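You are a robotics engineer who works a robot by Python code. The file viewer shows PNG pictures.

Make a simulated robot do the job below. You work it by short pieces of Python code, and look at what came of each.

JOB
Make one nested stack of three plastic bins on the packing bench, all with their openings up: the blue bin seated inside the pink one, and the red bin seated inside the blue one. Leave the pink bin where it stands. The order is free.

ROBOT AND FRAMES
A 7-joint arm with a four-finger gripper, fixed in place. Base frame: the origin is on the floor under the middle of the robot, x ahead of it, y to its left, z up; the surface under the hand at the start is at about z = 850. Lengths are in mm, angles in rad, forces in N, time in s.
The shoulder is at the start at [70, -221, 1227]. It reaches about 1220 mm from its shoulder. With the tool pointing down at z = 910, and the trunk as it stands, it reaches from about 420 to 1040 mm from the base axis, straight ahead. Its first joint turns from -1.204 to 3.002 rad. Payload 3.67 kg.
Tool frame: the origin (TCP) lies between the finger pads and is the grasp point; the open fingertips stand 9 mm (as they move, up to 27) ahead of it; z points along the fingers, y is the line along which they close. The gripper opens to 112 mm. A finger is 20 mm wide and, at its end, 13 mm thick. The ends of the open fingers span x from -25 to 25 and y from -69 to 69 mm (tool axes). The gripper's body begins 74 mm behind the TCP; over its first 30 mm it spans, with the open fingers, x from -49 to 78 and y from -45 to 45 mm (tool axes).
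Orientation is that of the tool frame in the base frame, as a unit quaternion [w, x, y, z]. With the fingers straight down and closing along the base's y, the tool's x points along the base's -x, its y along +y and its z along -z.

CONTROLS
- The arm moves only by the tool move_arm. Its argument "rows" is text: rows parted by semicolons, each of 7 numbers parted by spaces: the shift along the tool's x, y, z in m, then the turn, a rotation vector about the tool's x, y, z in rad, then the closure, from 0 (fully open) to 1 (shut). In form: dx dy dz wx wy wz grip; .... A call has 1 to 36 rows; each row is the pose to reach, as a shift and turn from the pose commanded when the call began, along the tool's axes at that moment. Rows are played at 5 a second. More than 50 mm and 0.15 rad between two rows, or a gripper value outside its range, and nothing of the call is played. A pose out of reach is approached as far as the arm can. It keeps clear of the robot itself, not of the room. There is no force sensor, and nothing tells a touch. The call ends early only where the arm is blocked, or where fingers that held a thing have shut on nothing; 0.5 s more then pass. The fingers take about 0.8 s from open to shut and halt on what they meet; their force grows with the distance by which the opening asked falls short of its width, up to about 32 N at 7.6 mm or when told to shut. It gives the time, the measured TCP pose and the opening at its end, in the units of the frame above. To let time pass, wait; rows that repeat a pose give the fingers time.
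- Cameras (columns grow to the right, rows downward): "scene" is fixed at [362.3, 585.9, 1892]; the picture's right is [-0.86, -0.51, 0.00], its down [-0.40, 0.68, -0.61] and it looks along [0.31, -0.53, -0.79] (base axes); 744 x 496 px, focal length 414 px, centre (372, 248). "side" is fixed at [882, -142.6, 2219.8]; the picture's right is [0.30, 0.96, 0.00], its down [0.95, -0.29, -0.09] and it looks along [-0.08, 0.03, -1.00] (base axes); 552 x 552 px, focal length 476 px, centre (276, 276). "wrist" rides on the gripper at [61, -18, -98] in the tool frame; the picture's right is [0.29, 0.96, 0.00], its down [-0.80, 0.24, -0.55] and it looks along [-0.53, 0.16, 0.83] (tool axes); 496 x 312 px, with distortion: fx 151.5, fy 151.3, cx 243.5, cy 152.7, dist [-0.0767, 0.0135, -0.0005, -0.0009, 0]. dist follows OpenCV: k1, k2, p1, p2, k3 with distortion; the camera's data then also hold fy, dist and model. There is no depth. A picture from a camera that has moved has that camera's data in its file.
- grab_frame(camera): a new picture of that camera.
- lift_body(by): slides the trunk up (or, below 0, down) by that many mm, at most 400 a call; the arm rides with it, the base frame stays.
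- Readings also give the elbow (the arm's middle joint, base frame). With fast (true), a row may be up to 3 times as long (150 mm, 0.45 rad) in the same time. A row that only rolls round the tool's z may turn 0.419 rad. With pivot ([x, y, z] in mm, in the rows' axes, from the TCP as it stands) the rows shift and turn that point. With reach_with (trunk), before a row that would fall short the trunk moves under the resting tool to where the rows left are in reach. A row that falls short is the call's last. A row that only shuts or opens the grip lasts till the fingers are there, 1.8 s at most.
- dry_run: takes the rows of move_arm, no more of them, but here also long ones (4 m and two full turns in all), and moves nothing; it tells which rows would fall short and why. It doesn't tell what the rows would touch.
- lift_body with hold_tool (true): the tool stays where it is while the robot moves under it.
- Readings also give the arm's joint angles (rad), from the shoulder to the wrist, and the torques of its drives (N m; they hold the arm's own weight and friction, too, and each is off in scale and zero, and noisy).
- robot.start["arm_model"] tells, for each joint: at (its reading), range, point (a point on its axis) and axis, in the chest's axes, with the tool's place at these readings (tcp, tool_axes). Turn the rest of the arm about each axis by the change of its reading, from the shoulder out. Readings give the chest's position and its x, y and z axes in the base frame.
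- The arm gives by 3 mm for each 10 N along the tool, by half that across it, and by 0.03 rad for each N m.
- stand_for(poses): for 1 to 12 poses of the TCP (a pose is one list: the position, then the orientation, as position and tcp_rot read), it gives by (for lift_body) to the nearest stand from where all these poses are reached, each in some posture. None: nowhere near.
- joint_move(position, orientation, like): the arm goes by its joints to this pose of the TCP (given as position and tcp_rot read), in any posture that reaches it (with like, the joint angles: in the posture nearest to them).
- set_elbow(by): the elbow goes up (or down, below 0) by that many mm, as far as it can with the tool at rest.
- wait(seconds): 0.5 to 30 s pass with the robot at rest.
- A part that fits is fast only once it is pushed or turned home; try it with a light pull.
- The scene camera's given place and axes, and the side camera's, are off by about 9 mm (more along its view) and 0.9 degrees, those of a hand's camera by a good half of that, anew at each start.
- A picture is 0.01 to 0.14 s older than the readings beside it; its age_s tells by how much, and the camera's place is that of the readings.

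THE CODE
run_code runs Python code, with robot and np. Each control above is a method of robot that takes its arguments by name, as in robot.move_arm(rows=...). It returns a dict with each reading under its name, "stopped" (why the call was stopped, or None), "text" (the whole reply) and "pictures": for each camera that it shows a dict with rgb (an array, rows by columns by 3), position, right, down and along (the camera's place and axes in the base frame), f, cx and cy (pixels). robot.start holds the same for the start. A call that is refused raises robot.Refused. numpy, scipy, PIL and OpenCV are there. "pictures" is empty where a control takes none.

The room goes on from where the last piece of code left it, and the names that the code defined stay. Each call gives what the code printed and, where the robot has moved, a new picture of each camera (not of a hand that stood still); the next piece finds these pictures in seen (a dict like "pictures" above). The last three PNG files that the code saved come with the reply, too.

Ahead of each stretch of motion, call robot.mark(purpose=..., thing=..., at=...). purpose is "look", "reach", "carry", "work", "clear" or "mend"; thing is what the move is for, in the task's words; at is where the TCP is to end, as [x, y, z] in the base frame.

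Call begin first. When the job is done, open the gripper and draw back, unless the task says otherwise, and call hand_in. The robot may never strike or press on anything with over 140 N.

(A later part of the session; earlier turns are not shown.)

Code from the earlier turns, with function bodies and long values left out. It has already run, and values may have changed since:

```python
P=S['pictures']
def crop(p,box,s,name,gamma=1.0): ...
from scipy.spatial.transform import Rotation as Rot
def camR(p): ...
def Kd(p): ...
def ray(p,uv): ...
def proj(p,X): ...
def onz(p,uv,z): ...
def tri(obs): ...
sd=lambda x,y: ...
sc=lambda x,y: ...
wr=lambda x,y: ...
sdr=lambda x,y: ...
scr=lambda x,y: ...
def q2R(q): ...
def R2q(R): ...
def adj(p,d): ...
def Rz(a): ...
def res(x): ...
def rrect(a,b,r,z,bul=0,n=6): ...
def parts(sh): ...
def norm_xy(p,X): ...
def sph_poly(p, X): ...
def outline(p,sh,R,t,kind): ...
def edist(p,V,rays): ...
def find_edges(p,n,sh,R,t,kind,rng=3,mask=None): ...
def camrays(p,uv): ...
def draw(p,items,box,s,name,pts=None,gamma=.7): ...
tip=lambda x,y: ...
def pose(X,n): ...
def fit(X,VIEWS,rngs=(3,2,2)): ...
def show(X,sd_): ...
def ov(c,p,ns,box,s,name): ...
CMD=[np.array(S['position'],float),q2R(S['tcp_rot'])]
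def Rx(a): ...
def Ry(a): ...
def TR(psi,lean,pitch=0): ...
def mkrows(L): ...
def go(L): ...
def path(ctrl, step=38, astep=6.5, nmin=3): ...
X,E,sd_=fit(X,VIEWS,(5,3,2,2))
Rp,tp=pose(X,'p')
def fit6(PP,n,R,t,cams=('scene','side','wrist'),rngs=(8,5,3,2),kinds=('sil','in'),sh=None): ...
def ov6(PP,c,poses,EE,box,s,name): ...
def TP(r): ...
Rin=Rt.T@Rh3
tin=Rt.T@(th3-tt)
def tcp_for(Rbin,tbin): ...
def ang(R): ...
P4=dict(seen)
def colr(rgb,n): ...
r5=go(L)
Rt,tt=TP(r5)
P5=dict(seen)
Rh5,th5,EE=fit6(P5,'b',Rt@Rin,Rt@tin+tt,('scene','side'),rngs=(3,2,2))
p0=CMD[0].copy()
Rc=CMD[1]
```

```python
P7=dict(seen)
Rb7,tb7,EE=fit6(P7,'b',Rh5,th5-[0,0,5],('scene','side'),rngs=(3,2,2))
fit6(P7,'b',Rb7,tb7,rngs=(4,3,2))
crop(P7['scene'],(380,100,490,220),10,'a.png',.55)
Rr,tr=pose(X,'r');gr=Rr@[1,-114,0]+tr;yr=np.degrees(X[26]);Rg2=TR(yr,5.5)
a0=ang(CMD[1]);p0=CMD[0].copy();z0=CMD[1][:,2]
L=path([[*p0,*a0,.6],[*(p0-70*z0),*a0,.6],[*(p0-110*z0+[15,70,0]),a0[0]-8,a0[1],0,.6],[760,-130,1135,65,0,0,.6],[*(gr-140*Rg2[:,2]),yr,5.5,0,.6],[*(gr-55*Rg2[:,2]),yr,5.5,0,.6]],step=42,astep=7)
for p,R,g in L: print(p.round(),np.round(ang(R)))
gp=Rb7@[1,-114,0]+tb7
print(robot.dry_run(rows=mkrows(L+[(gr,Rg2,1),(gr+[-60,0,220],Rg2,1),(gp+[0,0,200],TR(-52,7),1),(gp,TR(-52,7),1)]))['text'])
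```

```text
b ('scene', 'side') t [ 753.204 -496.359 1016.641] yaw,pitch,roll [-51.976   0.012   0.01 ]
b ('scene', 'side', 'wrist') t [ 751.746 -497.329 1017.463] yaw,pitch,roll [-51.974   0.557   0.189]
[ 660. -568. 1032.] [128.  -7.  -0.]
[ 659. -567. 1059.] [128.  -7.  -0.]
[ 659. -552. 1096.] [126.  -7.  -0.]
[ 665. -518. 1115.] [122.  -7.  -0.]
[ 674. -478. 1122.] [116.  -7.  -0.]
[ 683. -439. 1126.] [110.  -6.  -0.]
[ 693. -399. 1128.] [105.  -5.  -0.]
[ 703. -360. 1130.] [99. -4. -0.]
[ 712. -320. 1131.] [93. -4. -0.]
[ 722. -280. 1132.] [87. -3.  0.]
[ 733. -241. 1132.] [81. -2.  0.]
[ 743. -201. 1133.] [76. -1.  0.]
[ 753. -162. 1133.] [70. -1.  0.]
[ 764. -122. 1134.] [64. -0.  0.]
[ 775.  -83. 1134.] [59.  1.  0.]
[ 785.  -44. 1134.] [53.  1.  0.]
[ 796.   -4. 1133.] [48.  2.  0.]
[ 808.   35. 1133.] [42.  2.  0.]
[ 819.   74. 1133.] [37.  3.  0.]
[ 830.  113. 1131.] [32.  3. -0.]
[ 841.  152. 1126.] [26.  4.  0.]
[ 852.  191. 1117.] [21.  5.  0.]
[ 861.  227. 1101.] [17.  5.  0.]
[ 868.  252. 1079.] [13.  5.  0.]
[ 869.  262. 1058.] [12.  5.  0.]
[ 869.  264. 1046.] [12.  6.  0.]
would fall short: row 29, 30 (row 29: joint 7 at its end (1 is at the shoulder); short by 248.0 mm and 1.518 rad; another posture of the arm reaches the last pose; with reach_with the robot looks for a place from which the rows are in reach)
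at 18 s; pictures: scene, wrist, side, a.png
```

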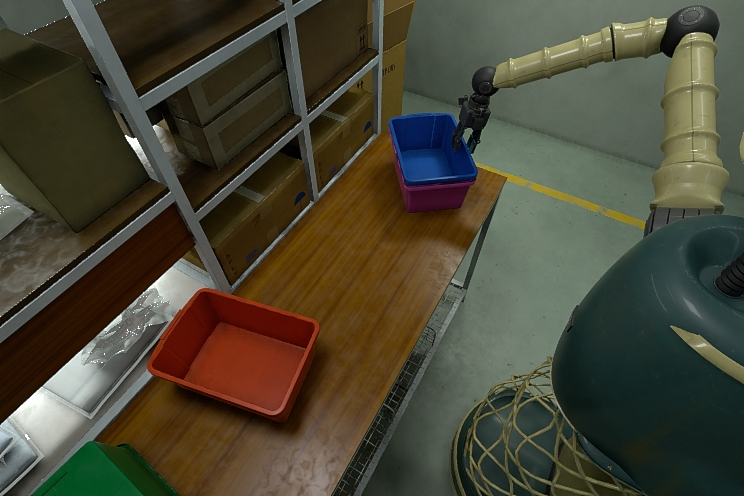

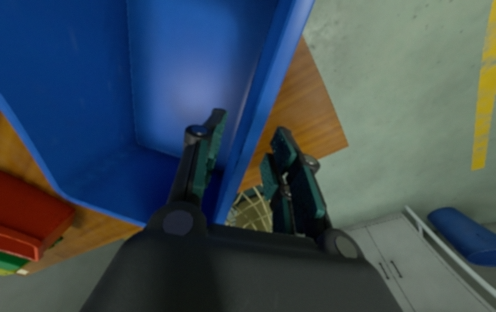

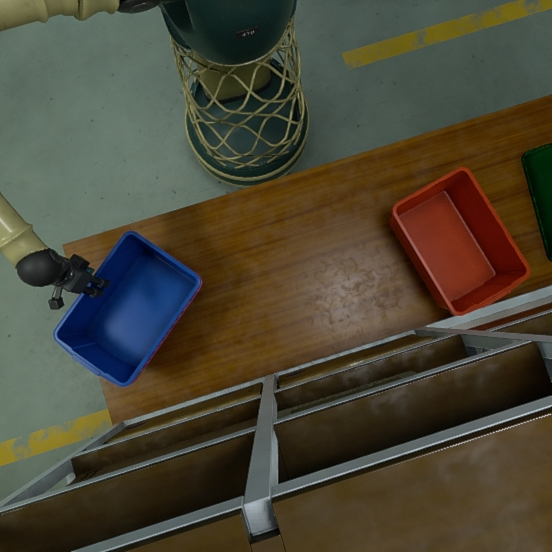

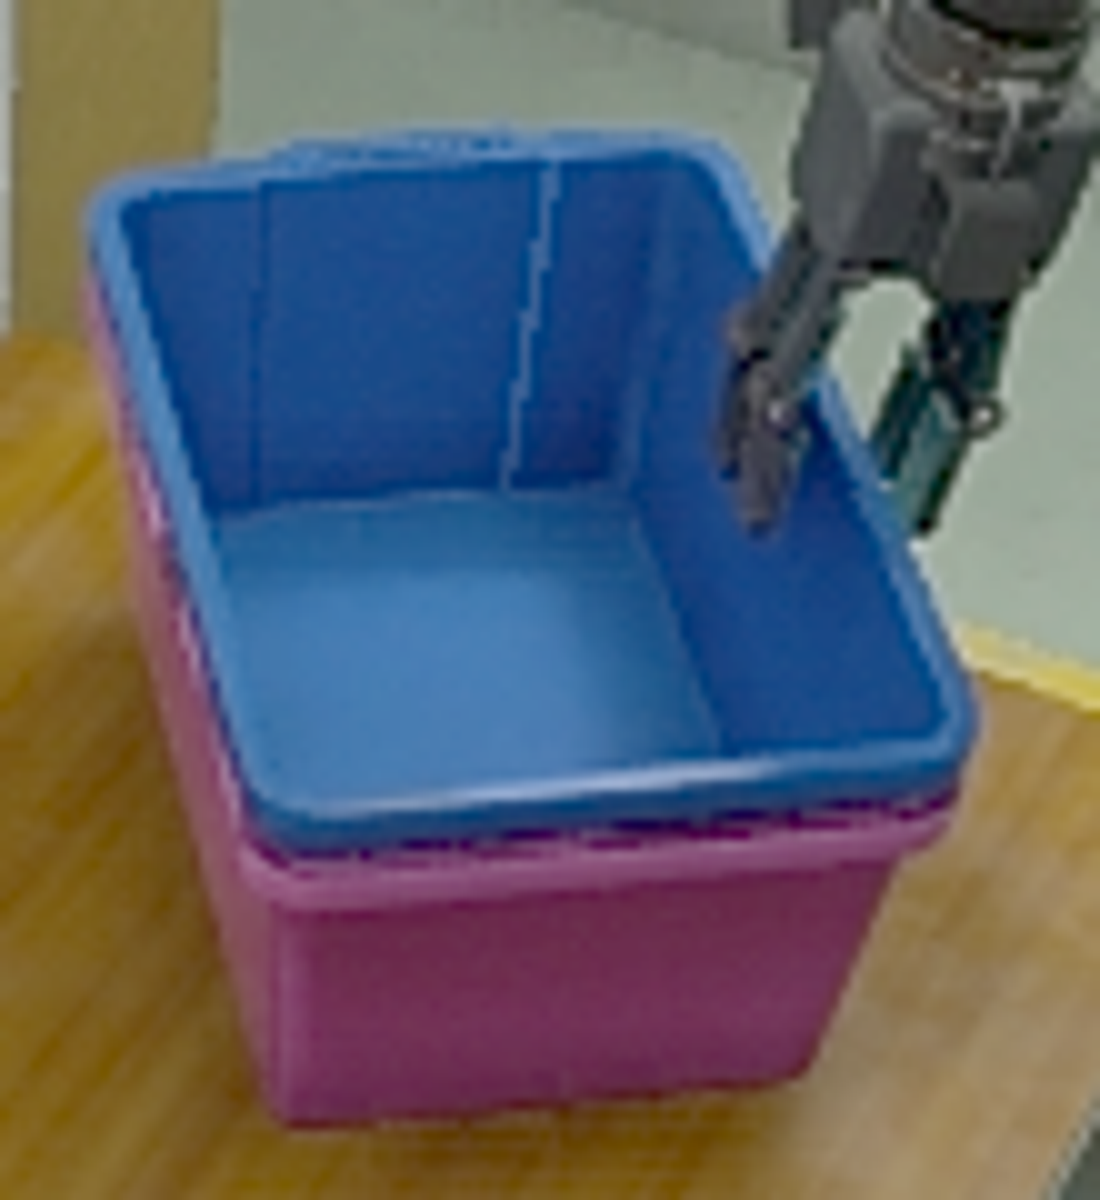

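```python
L2=L[1::2]+[(gr,Rg2,1),(gr+[-40,0,100],Rg2,1),(gr+[-80,-30,220],Rg2,1)]+[((gr+[-80,-30,220])*(1-s)+(gp+[0,0,195])*s,TR(12-60*s,7),1) for s in np.linspace(.1,1,10)]+[(gp,TR(-48,7),1)]
print(mkrows(L2[-3:]))
print(robot.dry_run(rows=mkrows(L2))['text'])
```

```text
-0.05396 -0.08568 -0.18421 -0.03052 0.00671 2.97698 1.00000; 0.00143 -0.02620 -0.19181 -0.01150 0.00693 3.08102 1.00000; 0.00146 -0.00157 0.00162 -0.01150 0.00693 3.08102 1.00000
every row is in reach
at 18 s; pictures: scene, wrist, side
```

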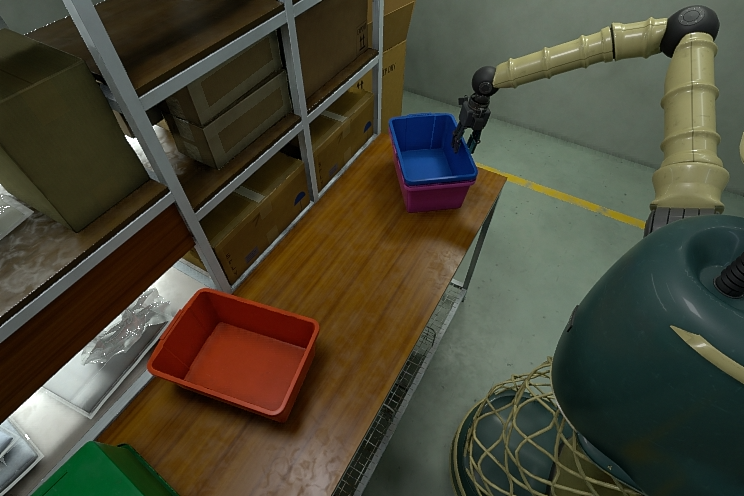

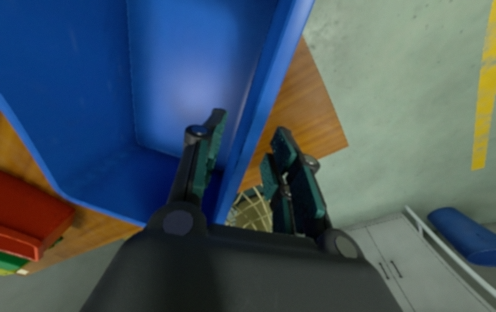

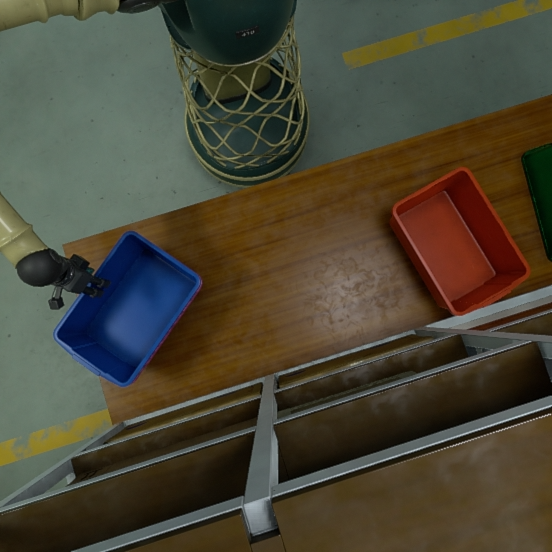

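```python
robot.mark(purpose='reach',thing='red bin',at=[float(v) for v in gr])
r8=go(L)
```

```text
clock: 24.6
position: [869.7, 264.0, 1046.1]
tcp_rot: [-0.005, -0.105, 0.993, 0.047]
opening: 45.2
joint angles: [2.037, -0.309, 0.592, 0.911, -0.339, -1.133, 0.469]
joint torques: [48.22, 10.62, 3.34, -12.23, -0.26, 0.15, 0.12]
elbow: [517.5, -43.1, 1418.0]
joints allow a turn about the tool's z of: [0.524, -3.665]
trunk travel left (down, up): [-675.0, 165.0]
chest position: [0.5, -1.1, 1227.6]
chest axes: [[1.0, 0.0, -0.0002], [0.0, 1.0, 0.0001], [0.0002, -0.0001, 1.0]]
err [ 0.213 -0.306 -0.02 ] [-0.001 -0.    -0.002] None
at 25 s; pictures: scene, wrist, side
```

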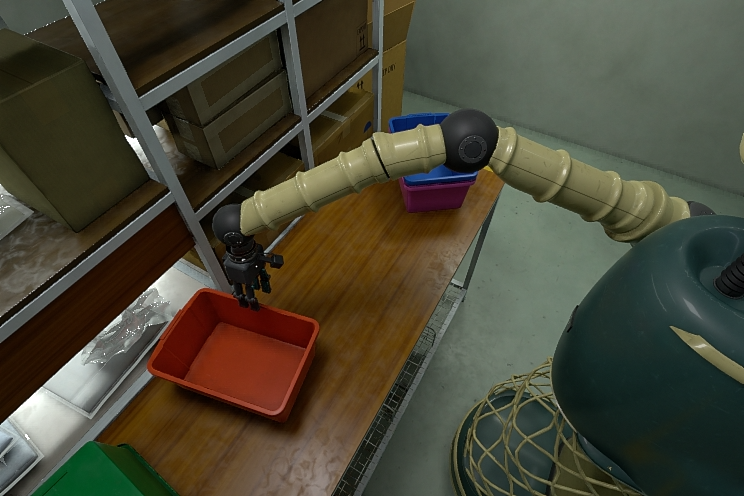

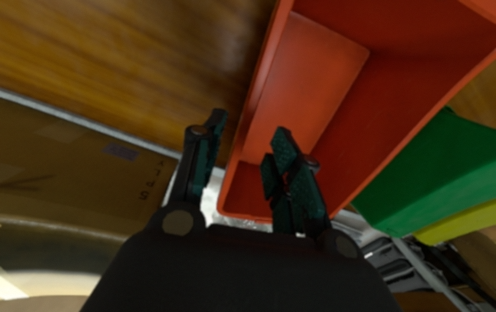

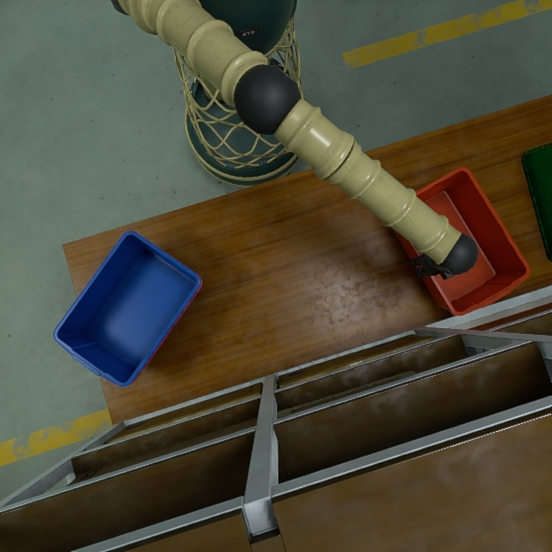

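```python
P8=dict(seen)
R8,t8,EE=fit6(P8,'r',Rr,tr,rngs=(4,3,2));print(tr,gr,R8@[1,-114,0]+t8)
ov6(P8,'wrist',[(Rr,tr)],EE,(0,0,496,312),3,'a.png')
```

```text
r ('scene', 'side', 'wrist') t [842.948 381.103 992.016] yaw,pitch,roll [12.383 -0.123  0.121]
[843.328 380.678 991.373] [868.374 269.458 991.373] [868.371 269.97  991.777]
at 25 s; pictures: a.png
```

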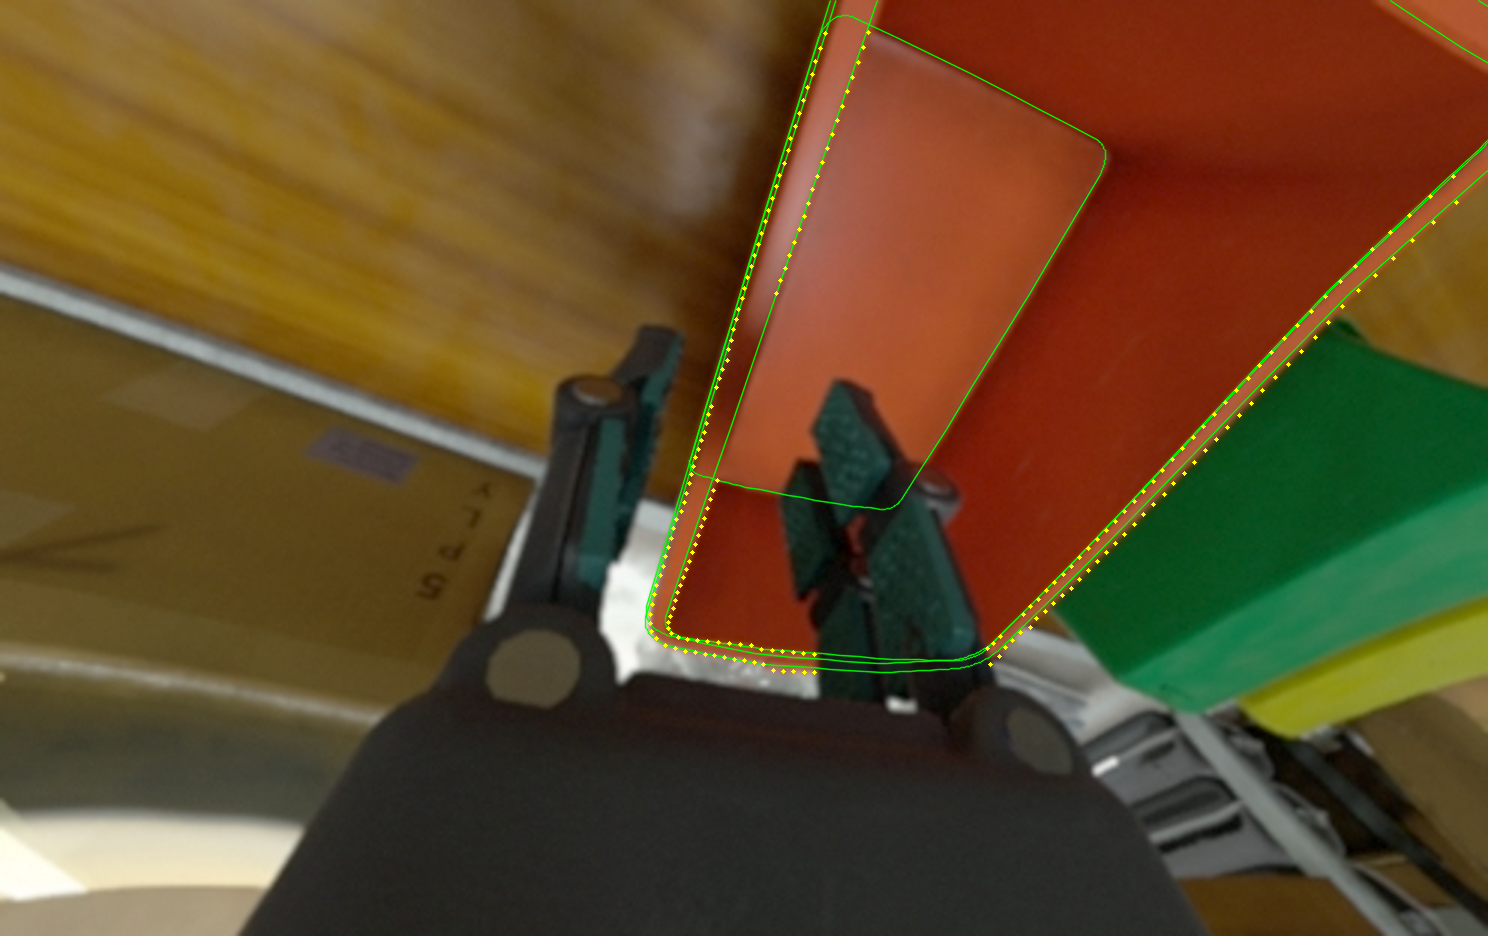

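```python
G2=gr-6*Rg2[:,2]+[0,.8,0]
L=path([[*CMD[0],yr,5.5,0,.6],[*G2,yr,5.5,0,.6]],step=24)+[(G2,Rg2,1.0)]
r9=go(L)
if 9<r9['opening']<16 and not r9['stopped']:
    robot.mark(purpose='carry',thing='red bin',at=[float(v) for v in gp+[0,0,30]])
    L=path([[*G2,yr,5.5,0,1],[*(G2+[-5,0,50]),yr,6,0,1],[*(G2+[-45,-20,105]),yr,7,0,1]],step=24)
    r10=go(L)
```

```text
clock: 26.7
position: [868.9, 270.6, 996.7]
tcp_rot: [-0.005, -0.106, 0.993, 0.05]
opening: 12.6
joint angles: [1.965, -0.305, 0.621, 0.902, -0.415, -1.094, 0.499]
joint torques: [49.09, 8.81, 3.85, -11.75, -0.29, 0.14, 0.04]
elbow: [532.4, -43.2, 1385.7]
joints allow a turn about the tool's z of: [0.873, -3.665]
trunk travel left (down, up): [-675.0, 165.0]
chest position: [0.7, -0.6, 1227.1]
chest axes: [[1.0, 0.0, -0.0002], [0.0, 1.0, 0.0], [0.0002, 0.0, 1.0]]
err [ 0.404  0.904 -0.646] [ 0.005  0.    -0.   ] None
clock: 29.0
position: [824.2, 249.8, 1102.5]
tcp_rot: [-0.007, -0.106, 0.993, 0.06]
opening: 12.6
joint angles: [2.166, -0.216, 0.691, 1.119, -0.38, -1.093, 0.536]
joint torques: [47.16, 12.84, 6.33, -14.16, 0.22, 0.41, 0.03]
elbow: [503.2, -91.1, 1486.1]
joints allow a turn about the tool's z of: [0.873, -3.84]
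trunk travel left (down, up): [-675.0, 165.0]
chest position: [-0.2, 1.7, 1228.1]
chest axes: [[1.0, 0.0, 0.0], [0.0, 1.0, -0.0001], [0.0, 0.0001, 1.0]]
err [0.704 0.104 0.154] [-0.002  0.001  0.   ] None
at 29 s; pictures: scene, wrist, side
```

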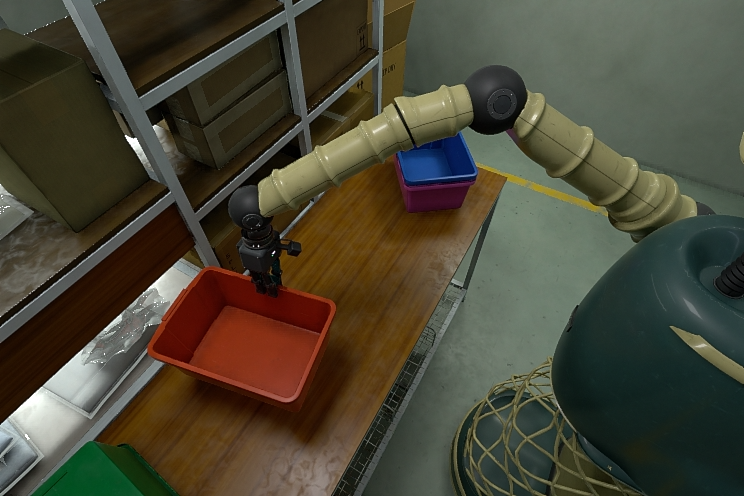

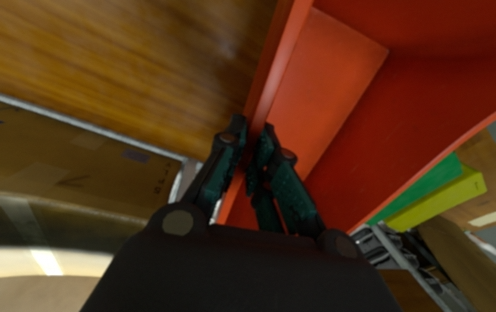

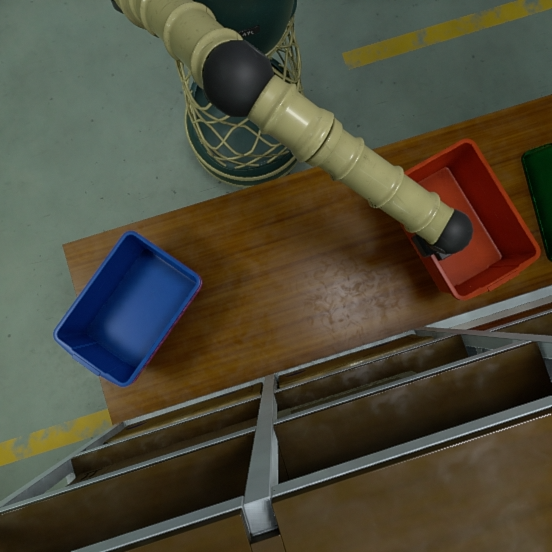

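```python
P10=dict(seen)
R10,t10,EE=fit6(P10,'r',Rr,tr+[-45,-20,105],rngs=(5,3,2,2))
R10,t10,_=fit6(P10,'r',R10,t10,('scene','side'),rngs=(3,2,2))
Rt,tt=TP(r10);Rin=Rt.T@R10;tin=Rt.T@(t10-tt);print(tin)
Rgoal=Rz(np.radians(-51.95));tgoal=np.array([752.2,-496.2,1017.5])
Rf,tf=tcp_for(Rgoal,tgoal+[0,0,165]);a=ang(Rf);print(a,tf)
L=path([[*CMD[0],yr,7,0,1],[780,190,1185,yr-3,7,0,1],[720,-120,1215,-18,a[1],a[2],1],[tf[0],tf[1],1215,*a,1],[*tf,*a,1]],step=38,astep=6)
A=np.vstack(parts(X[28:39]))
for p,R,g in L:
    W=(A@Rin.T+tin)@R.T+p;print(p.round(),np.round(ang(R)),W.min(0).round(),W.max(0).round())
print(robot.dry_run(rows=mkrows(L+[(tf-[0,0,145],Rf,1)]))['text'])
```

```text
r ('scene', 'side', 'wrist') t [ 798.591  363.459 1097.824] yaw,pitch,roll [12.134  0.106 -0.1  ]
r ('scene', 'side') t [ 798.778  362.874 1097.19 ] yaw,pitch,roll [12.147 -0.003  0.212]
[  0.966 114.408  19.241]
[np.float64(-51.90664834556325), np.float64(6.711007225358646), np.float64(0.0705196967364173)] [ 661.608 -568.453 1188.238]
[ 819.  243. 1111.] [12.  7.  0.] [607. 209. 964.] [ 981.  504. 1106.]
[ 809.  227. 1128.] [11.  7.  0.] [601. 196. 980.] [ 972.  486. 1122.]
[ 796.  200. 1149.] [9. 7. 0.] [ 594.  173. 1002.] [ 962.  456. 1144.]
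[ 785.  170. 1166.] [7. 7. 0.] [ 589.  149. 1019.] [ 954.  421. 1161.]
[ 774.  137. 1179.] [4. 7. 0.] [ 588.  123. 1032.] [ 947.  383. 1174.]
[ 765.  103. 1189.] [1. 7. 0.] [ 588.   96. 1042.] [ 942.  343. 1183.]
[ 757.   68. 1196.] [-2.  7.  0.] [ 586.   60. 1048.] [ 940.  308. 1190.]
[ 749.   32. 1200.] [-5.  7.  0.] [ 580.   17. 1053.] [ 941.  279. 1194.]
[ 743.   -4. 1203.] [-8.  7.  0.] [ 576.  -27. 1056.] [ 941.  250. 1197.]
[ 736.  -40. 1206.] [-11.   7.   0.] [ 571.  -71. 1059.] [ 943.  220. 1200.]
[ 730.  -76. 1208.] [-14.   7.   0.] [ 568. -115. 1061.] [ 946.  189. 1202.]
[ 724. -112. 1210.] [-17.   7.   0.] [ 565. -159. 1063.] [ 948.  157. 1204.]
[ 718. -148. 1212.] [-20.   7.   0.] [ 563. -202. 1064.] [ 951.  125. 1205.]
[ 713. -185. 1213.] [-23.   7.   0.] [ 561. -246. 1066.] [ 952.   91. 1206.]
[ 708. -221. 1214.] [-25.   7.   0.] [ 560. -289. 1066.] [ 954.   57. 1207.]
[ 703. -257. 1214.] [-28.   7.   0.] [ 559. -332. 1067.] [ 954.   22. 1208.]
[ 698. -294. 1215.] [-31.   7.   0.] [ 558. -375. 1067.] [ 955.  -13. 1208.]
[ 693. -330. 1215.] [-34.   7.   0.] [ 558. -418. 1068.] [ 955.  -49. 1208.]
[ 688. -367. 1215.] [-37.   7.   0.] [ 558. -461. 1068.] [ 955.  -85. 1208.]
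[ 683. -403. 1214.] [-39.   7.   0.] [ 558. -503. 1067.] [ 953. -122. 1208.]
[ 678. -439. 1213.] [-42.   7.   0.] [ 559. -546. 1066.] [ 952. -160. 1207.]
[ 674. -476. 1212.] [-45.   7.   0.] [ 560. -588. 1064.] [ 949. -199. 1205.]
[ 669. -512. 1208.] [-48.   7.   0.] [ 561. -630. 1061.] [ 947. -237. 1202.]
[ 665. -543. 1203.] [-50.   7.   0.] [ 562. -665. 1056.] [ 944. -270. 1197.]
[ 662. -562. 1196.] [-51.   7.   0.] [ 563. -687. 1049.] [ 942. -292. 1190.]
[ 662. -568. 1188.] [-52.   7.   0.] [ 563. -694. 1041.] [ 941. -298. 1182.]
every row is in reach
at 29 s; pictures: scene, wrist, side
```

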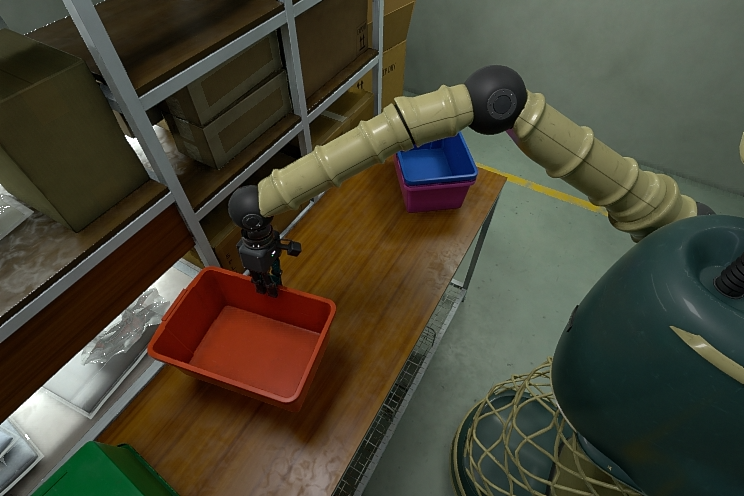

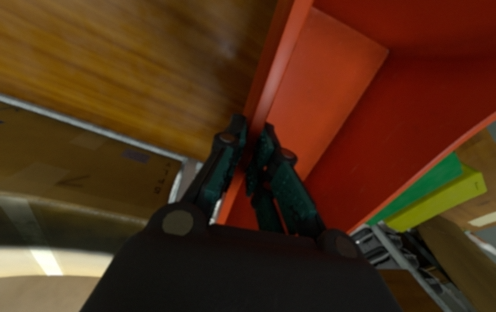

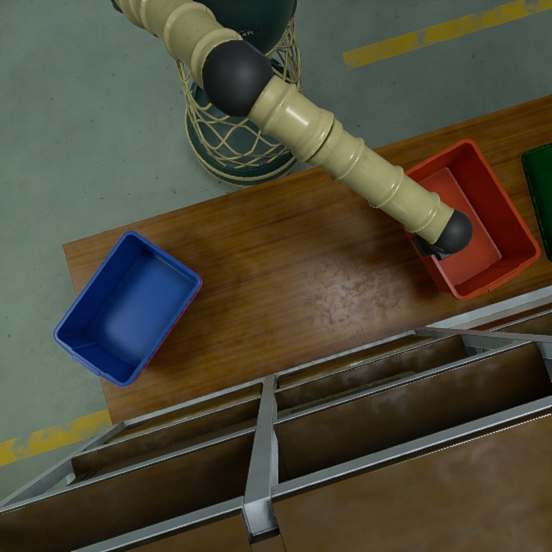

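```python
r11=go(L)
```

```text
clock: 35.4
position: [661.5, -567.2, 1189.3]
tcp_rot: [0.026, 0.437, 0.898, 0.05]
opening: 12.6
joint angles: [2.878, 0.609, -0.215, 1.745, -0.501, -0.96, 0.773]
joint torques: [26.81, -26.57, 7.41, -13.16, 0.05, 0.37, -0.09]
elbow: [214.9, -525.8, 1624.5]
joints allow a turn about the tool's z of: [3.491, -4.189]
trunk travel left (down, up): [-675.0, 165.0]
chest position: [-0.3, -0.2, 1226.2]
chest axes: [[1.0, 0.0, -0.0003], [0.0, 1.0, 0.0003], [0.0003, -0.0003, 1.0]]
err [-0.108  1.253  1.062] [-0.006  0.001 -0.   ] None
at 35 s; pictures: scene, wrist, side
```

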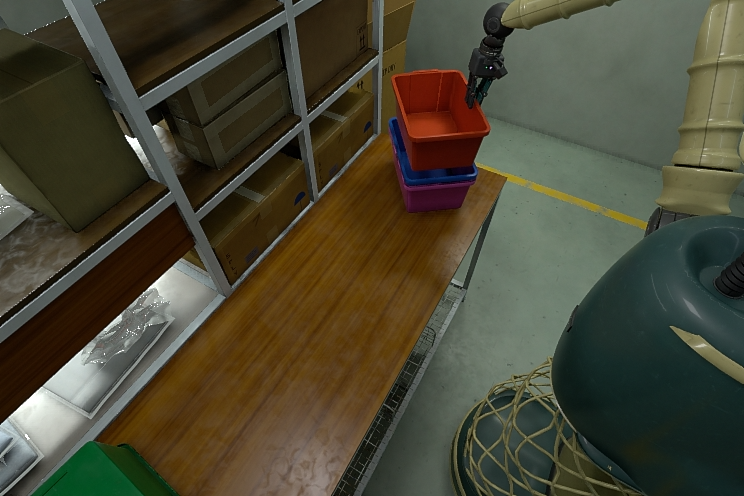

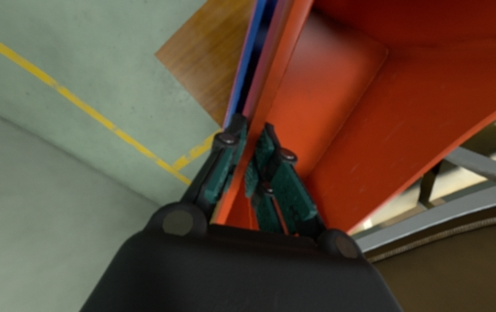

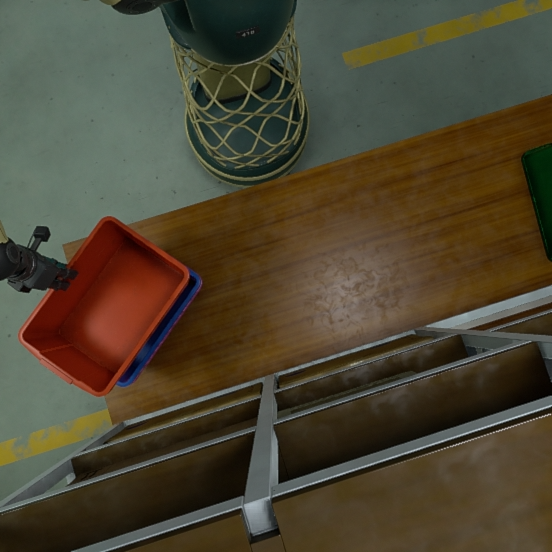

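```python
P11=dict(seen)
Rt,tt=TP(r11);print('pred',Rt@tin+tt,Rot.from_matrix(Rt@Rin).as_euler('ZYX',degrees=True))
R11,t11,EE=fit6(P11,'r',Rt@Rin,Rt@tin+tt,('scene','side'),rngs=(3,2,2));print(tb7)
ov6(P11,'scene',[(R11,t11),(Rb7,tb7)],EE,(370,55,520,215),7,'a.png')
```

```text
pred [ 752.089 -494.986 1183.045] [-51.951  -0.242  -0.254]
r ('scene', 'side') t [ 750.954 -494.26  1182.514] yaw,pitch,roll [-52.184   0.024  -0.418]
[ 753.204 -496.359 1016.641]
at 35 s; pictures: a.png
```

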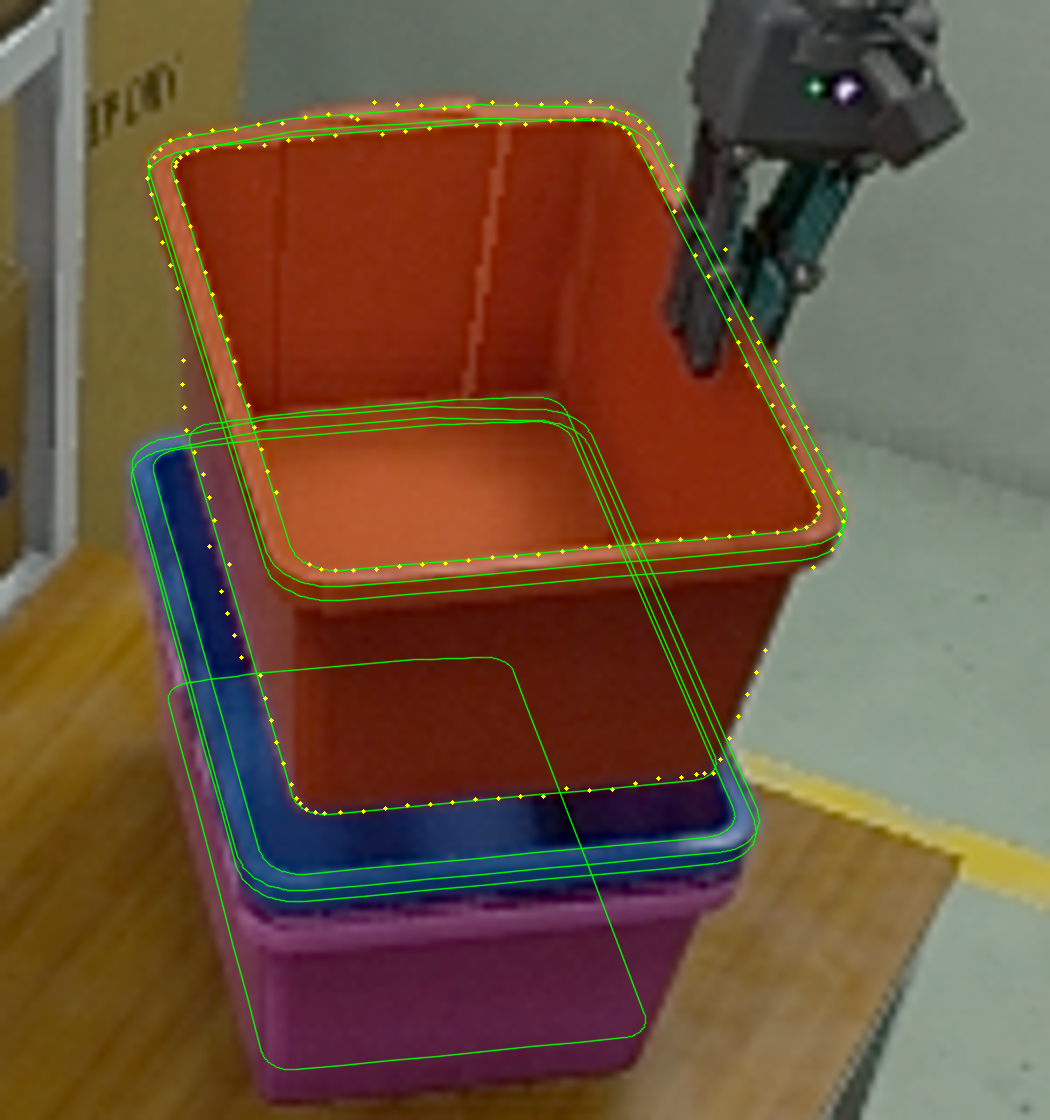

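```python
a0=ang(CMD[1]);a1=[a0[0]+.2,a0[1]+.1,a0[2]]
p0=CMD[0].copy();p1=p0+[1.8,-1.2,-142.5]
L=path([[*p0,*a0,1],[p1[0],p1[1],p0[2]-30,*a1,1],[*(p1+[0,0,8]),*a1,1]],step=19)
L+=[(p1+[0,0,3.5],L[-1][1],1),(p1,L[-1][1],1)]
r12=go(L)
```

```text
clock: 38.0
position: [662.8, -568.3, 1049.6]
tcp_rot: [0.026, 0.437, 0.898, 0.054]
opening: 12.6
joint angles: [2.704, 0.67, -0.216, 1.801, -0.562, -0.73, 0.794]
joint torques: [25.39, -26.8, 6.53, -6.17, -0.32, 0.98, -0.02]
elbow: [275.8, -547.6, 1577.9]
joints allow a turn about the tool's z of: [3.491, -4.189]
trunk travel left (down, up): [-675.0, 165.0]
chest position: [0.4, 0.9, 1227.6]
chest axes: [[1.0, -0.0001, 0.0002], [0.0001, 1.0, 0.0004], [-0.0002, -0.0004, 1.0]]
err [-0.608  1.353  3.862] [ 0.    -0.001 -0.003] None
at 38 s; pictures: scene, wrist, side
```

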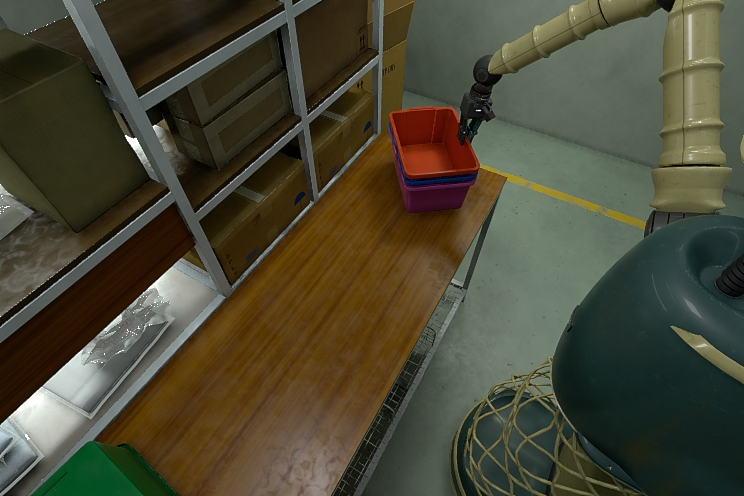

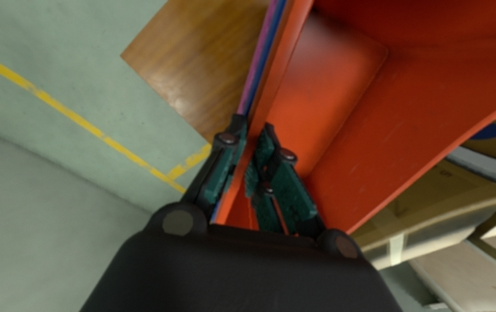

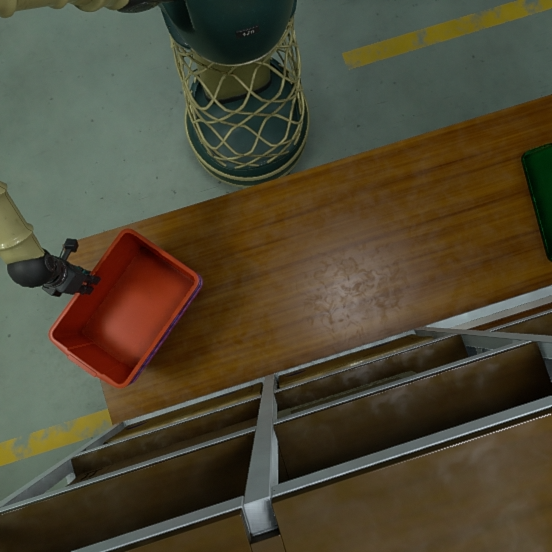

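```python
P12=dict(seen)
Rt,tt=TP(r12);print('pred',Rt@tin+tt)
R12,t12,EE=fit6(P12,'r',Rt@Rin,Rt@tin+tt,('scene','side'),rngs=(3,2,2))
crop(P12['scene'],(380,95,490,220),10,'a.png',.55)
```

```text
pred [ 753.394 -496.026 1044.18 ]
r ('scene', 'side') t [ 752.811 -495.24  1043.215] yaw,pitch,roll [-52.053   0.036  -0.161]
at 38 s; pictures: a.png
```

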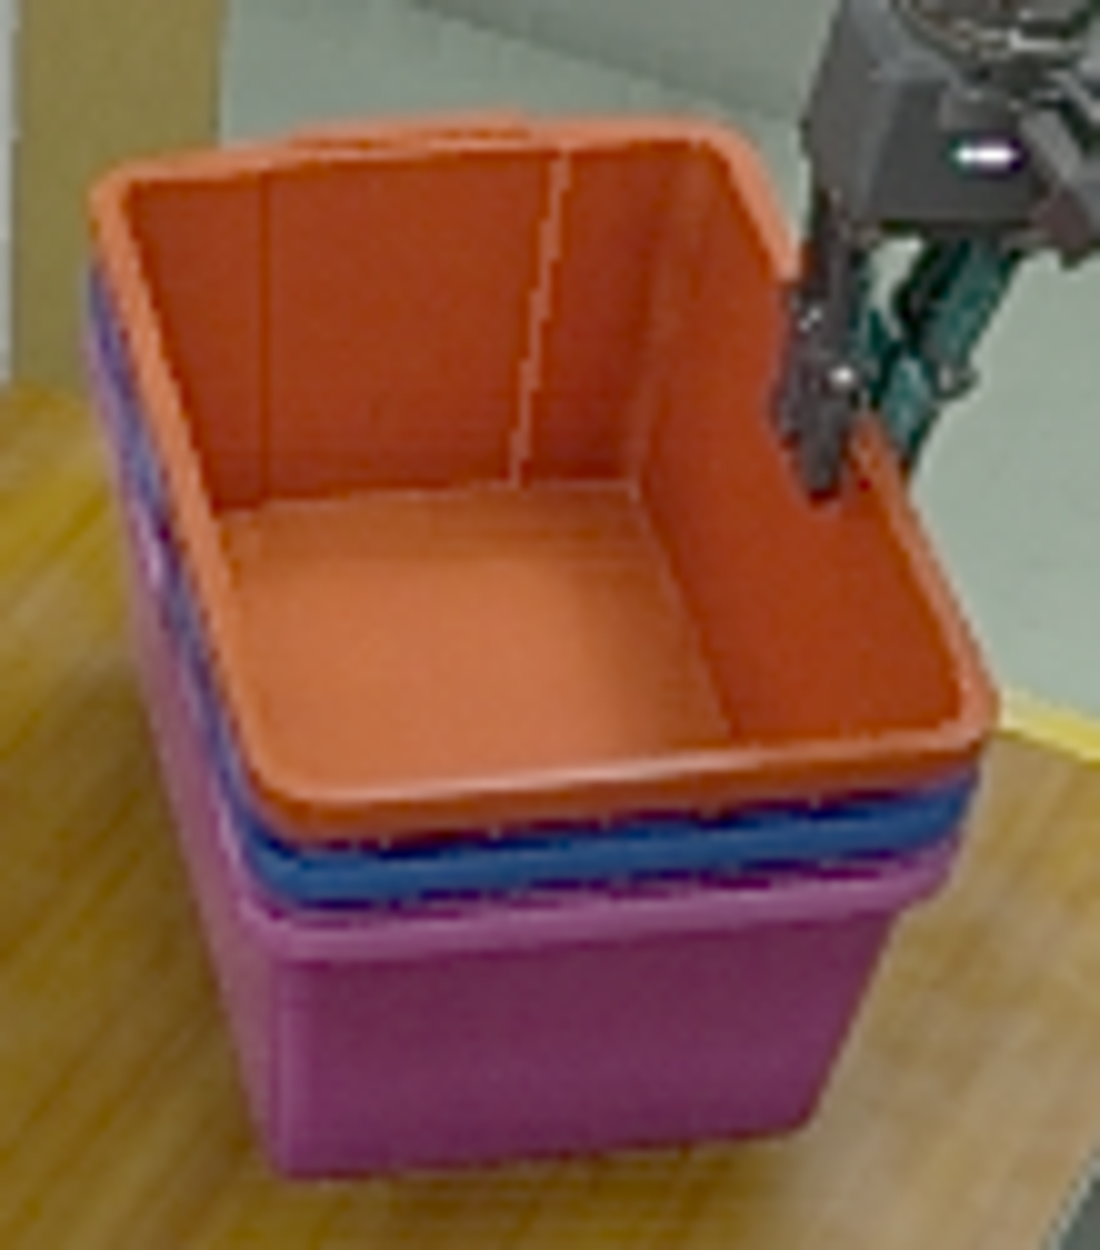

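```python
a0=ang(CMD[1]);p0=CMD[0].copy();Rc=CMD[1];pe=p0-170*Rc[:,2]+[-20,10,0]
robot.mark(purpose='clear',thing='red bin',at=[float(v) for v in pe])
L=[(p0,Rc,.55)]+path([[*p0,*a0,.55],[*(p0-90*Rc[:,2]),*a0,.1],[*pe,*a0,0]],step=32)
r13=go(L)
```

```text
clock: 40.8
position: [627.8, -570.6, 1214.7]
tcp_rot: [0.027, 0.438, 0.897, 0.053]
opening: 110.5
joint angles: [2.96, 0.557, -0.297, 1.798, -0.438, -0.962, 0.709]
joint torques: [23.13, -27.96, 7.52, -11.22, -0.19, 0.26, 0.01]
elbow: [184.3, -507.7, 1650.4]
joints allow a turn about the tool's z of: [3.491, -3.665]
trunk travel left (down, up): [-675.0, 165.0]
chest position: [0.6, -1.8, 1227.1]
chest axes: [[1.0, -0.0001, -0.0001], [0.0001, 1.0, 0.0009], [0.0001, -0.0009, 1.0]]
err [0.087 1.709 0.161] [-0.002 -0.002 -0.006] None
at 41 s; pictures: scene, wrist, side
```

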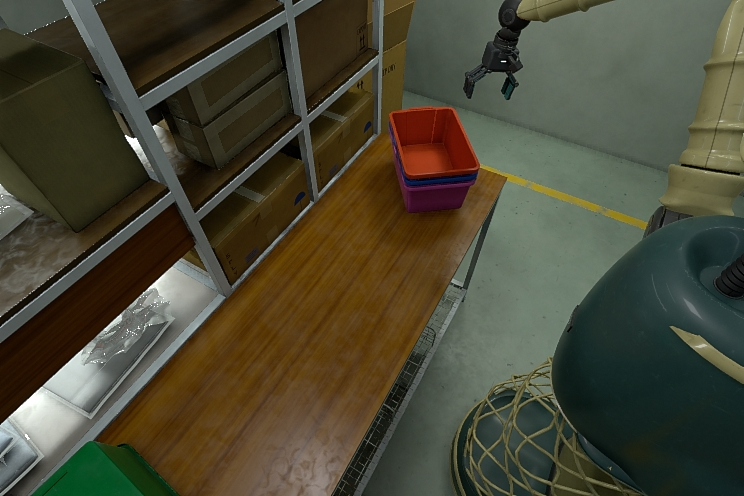

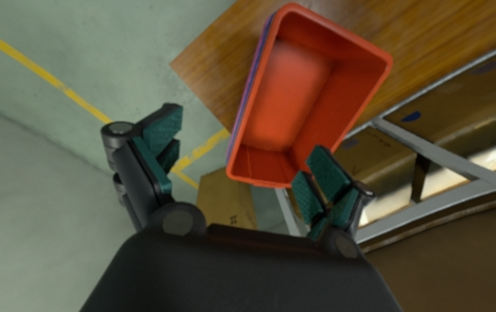

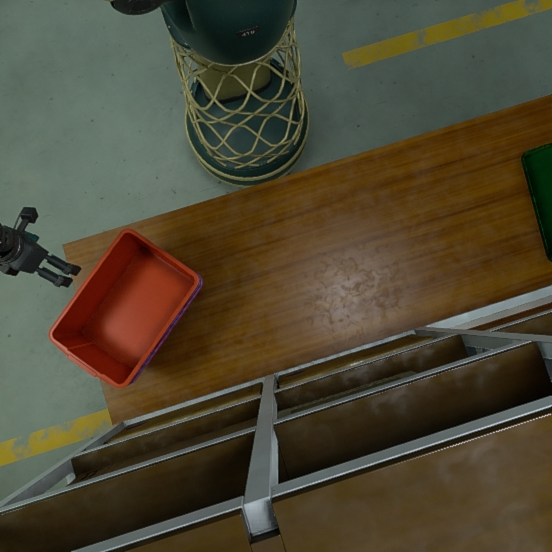

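```python
P13=dict(seen)
R13,t13,EE=fit6(P13,'r',R12,t12,rngs=(3,2,2));print('pink at start',tp,np.degrees(X[23]),'offset',t13-tp)
crop(np.hstack([P['scene']['rgb'][95:220,380:490],P13['scene']['rgb'][95:220,380:490]]),(0,0,220,125),7,'a.png',.6)
```

```text
r ('scene', 'side', 'wrist') t [ 752.971 -495.317 1043.223] yaw,pitch,roll [-51.997  -0.074  -0.139]
pink at start [ 753.515 -498.303  991.373] -51.69642745764353 offset [-0.543  2.987 51.85 ]
at 41 s; pictures: a.png
```

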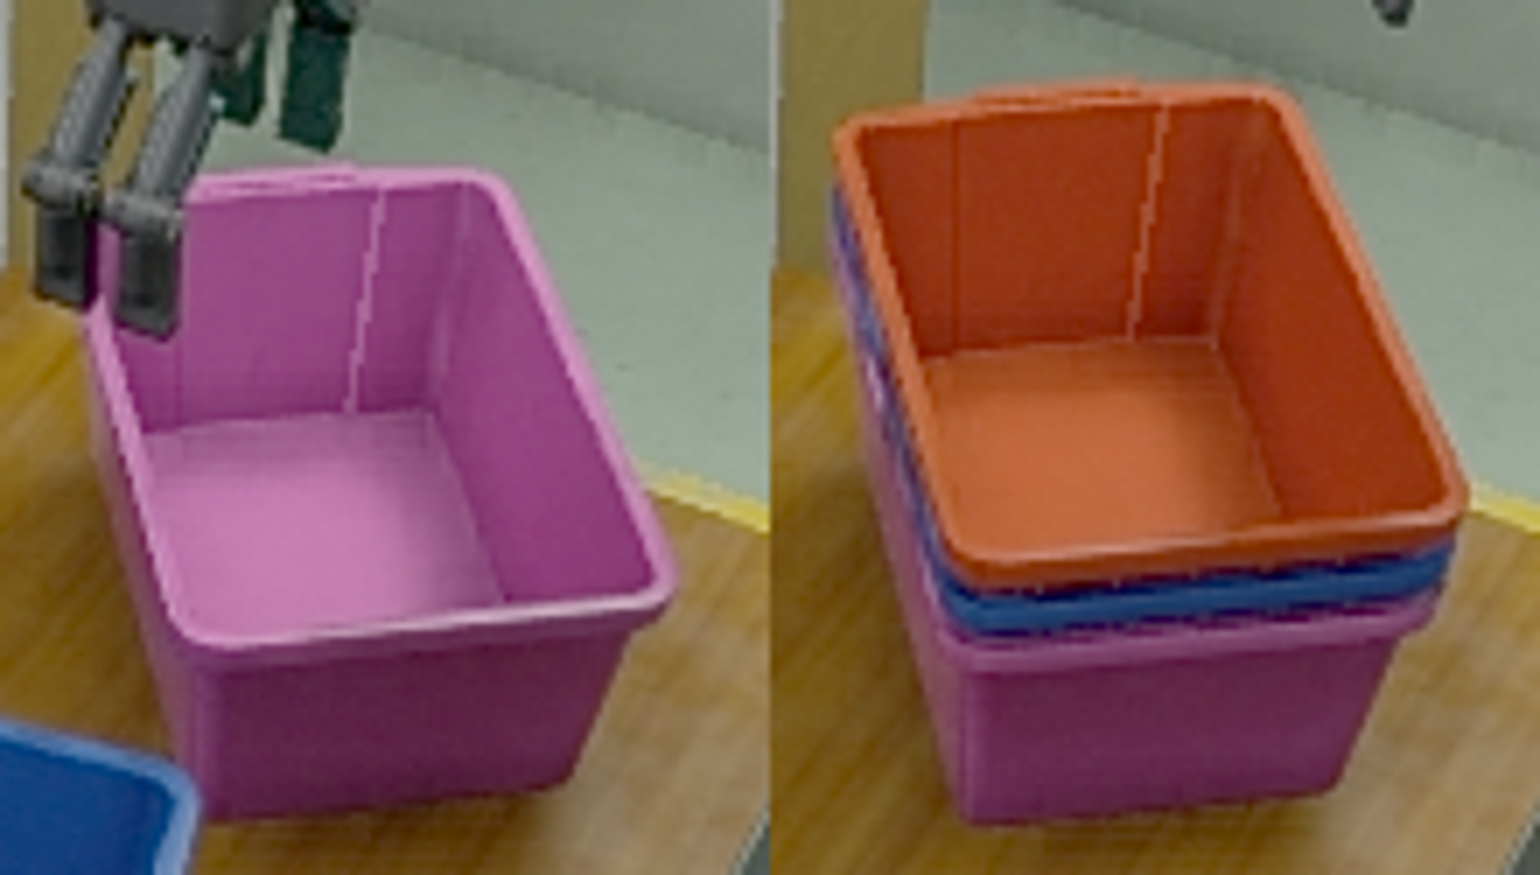

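Request:
hand_in()

```text
Handed in.
```

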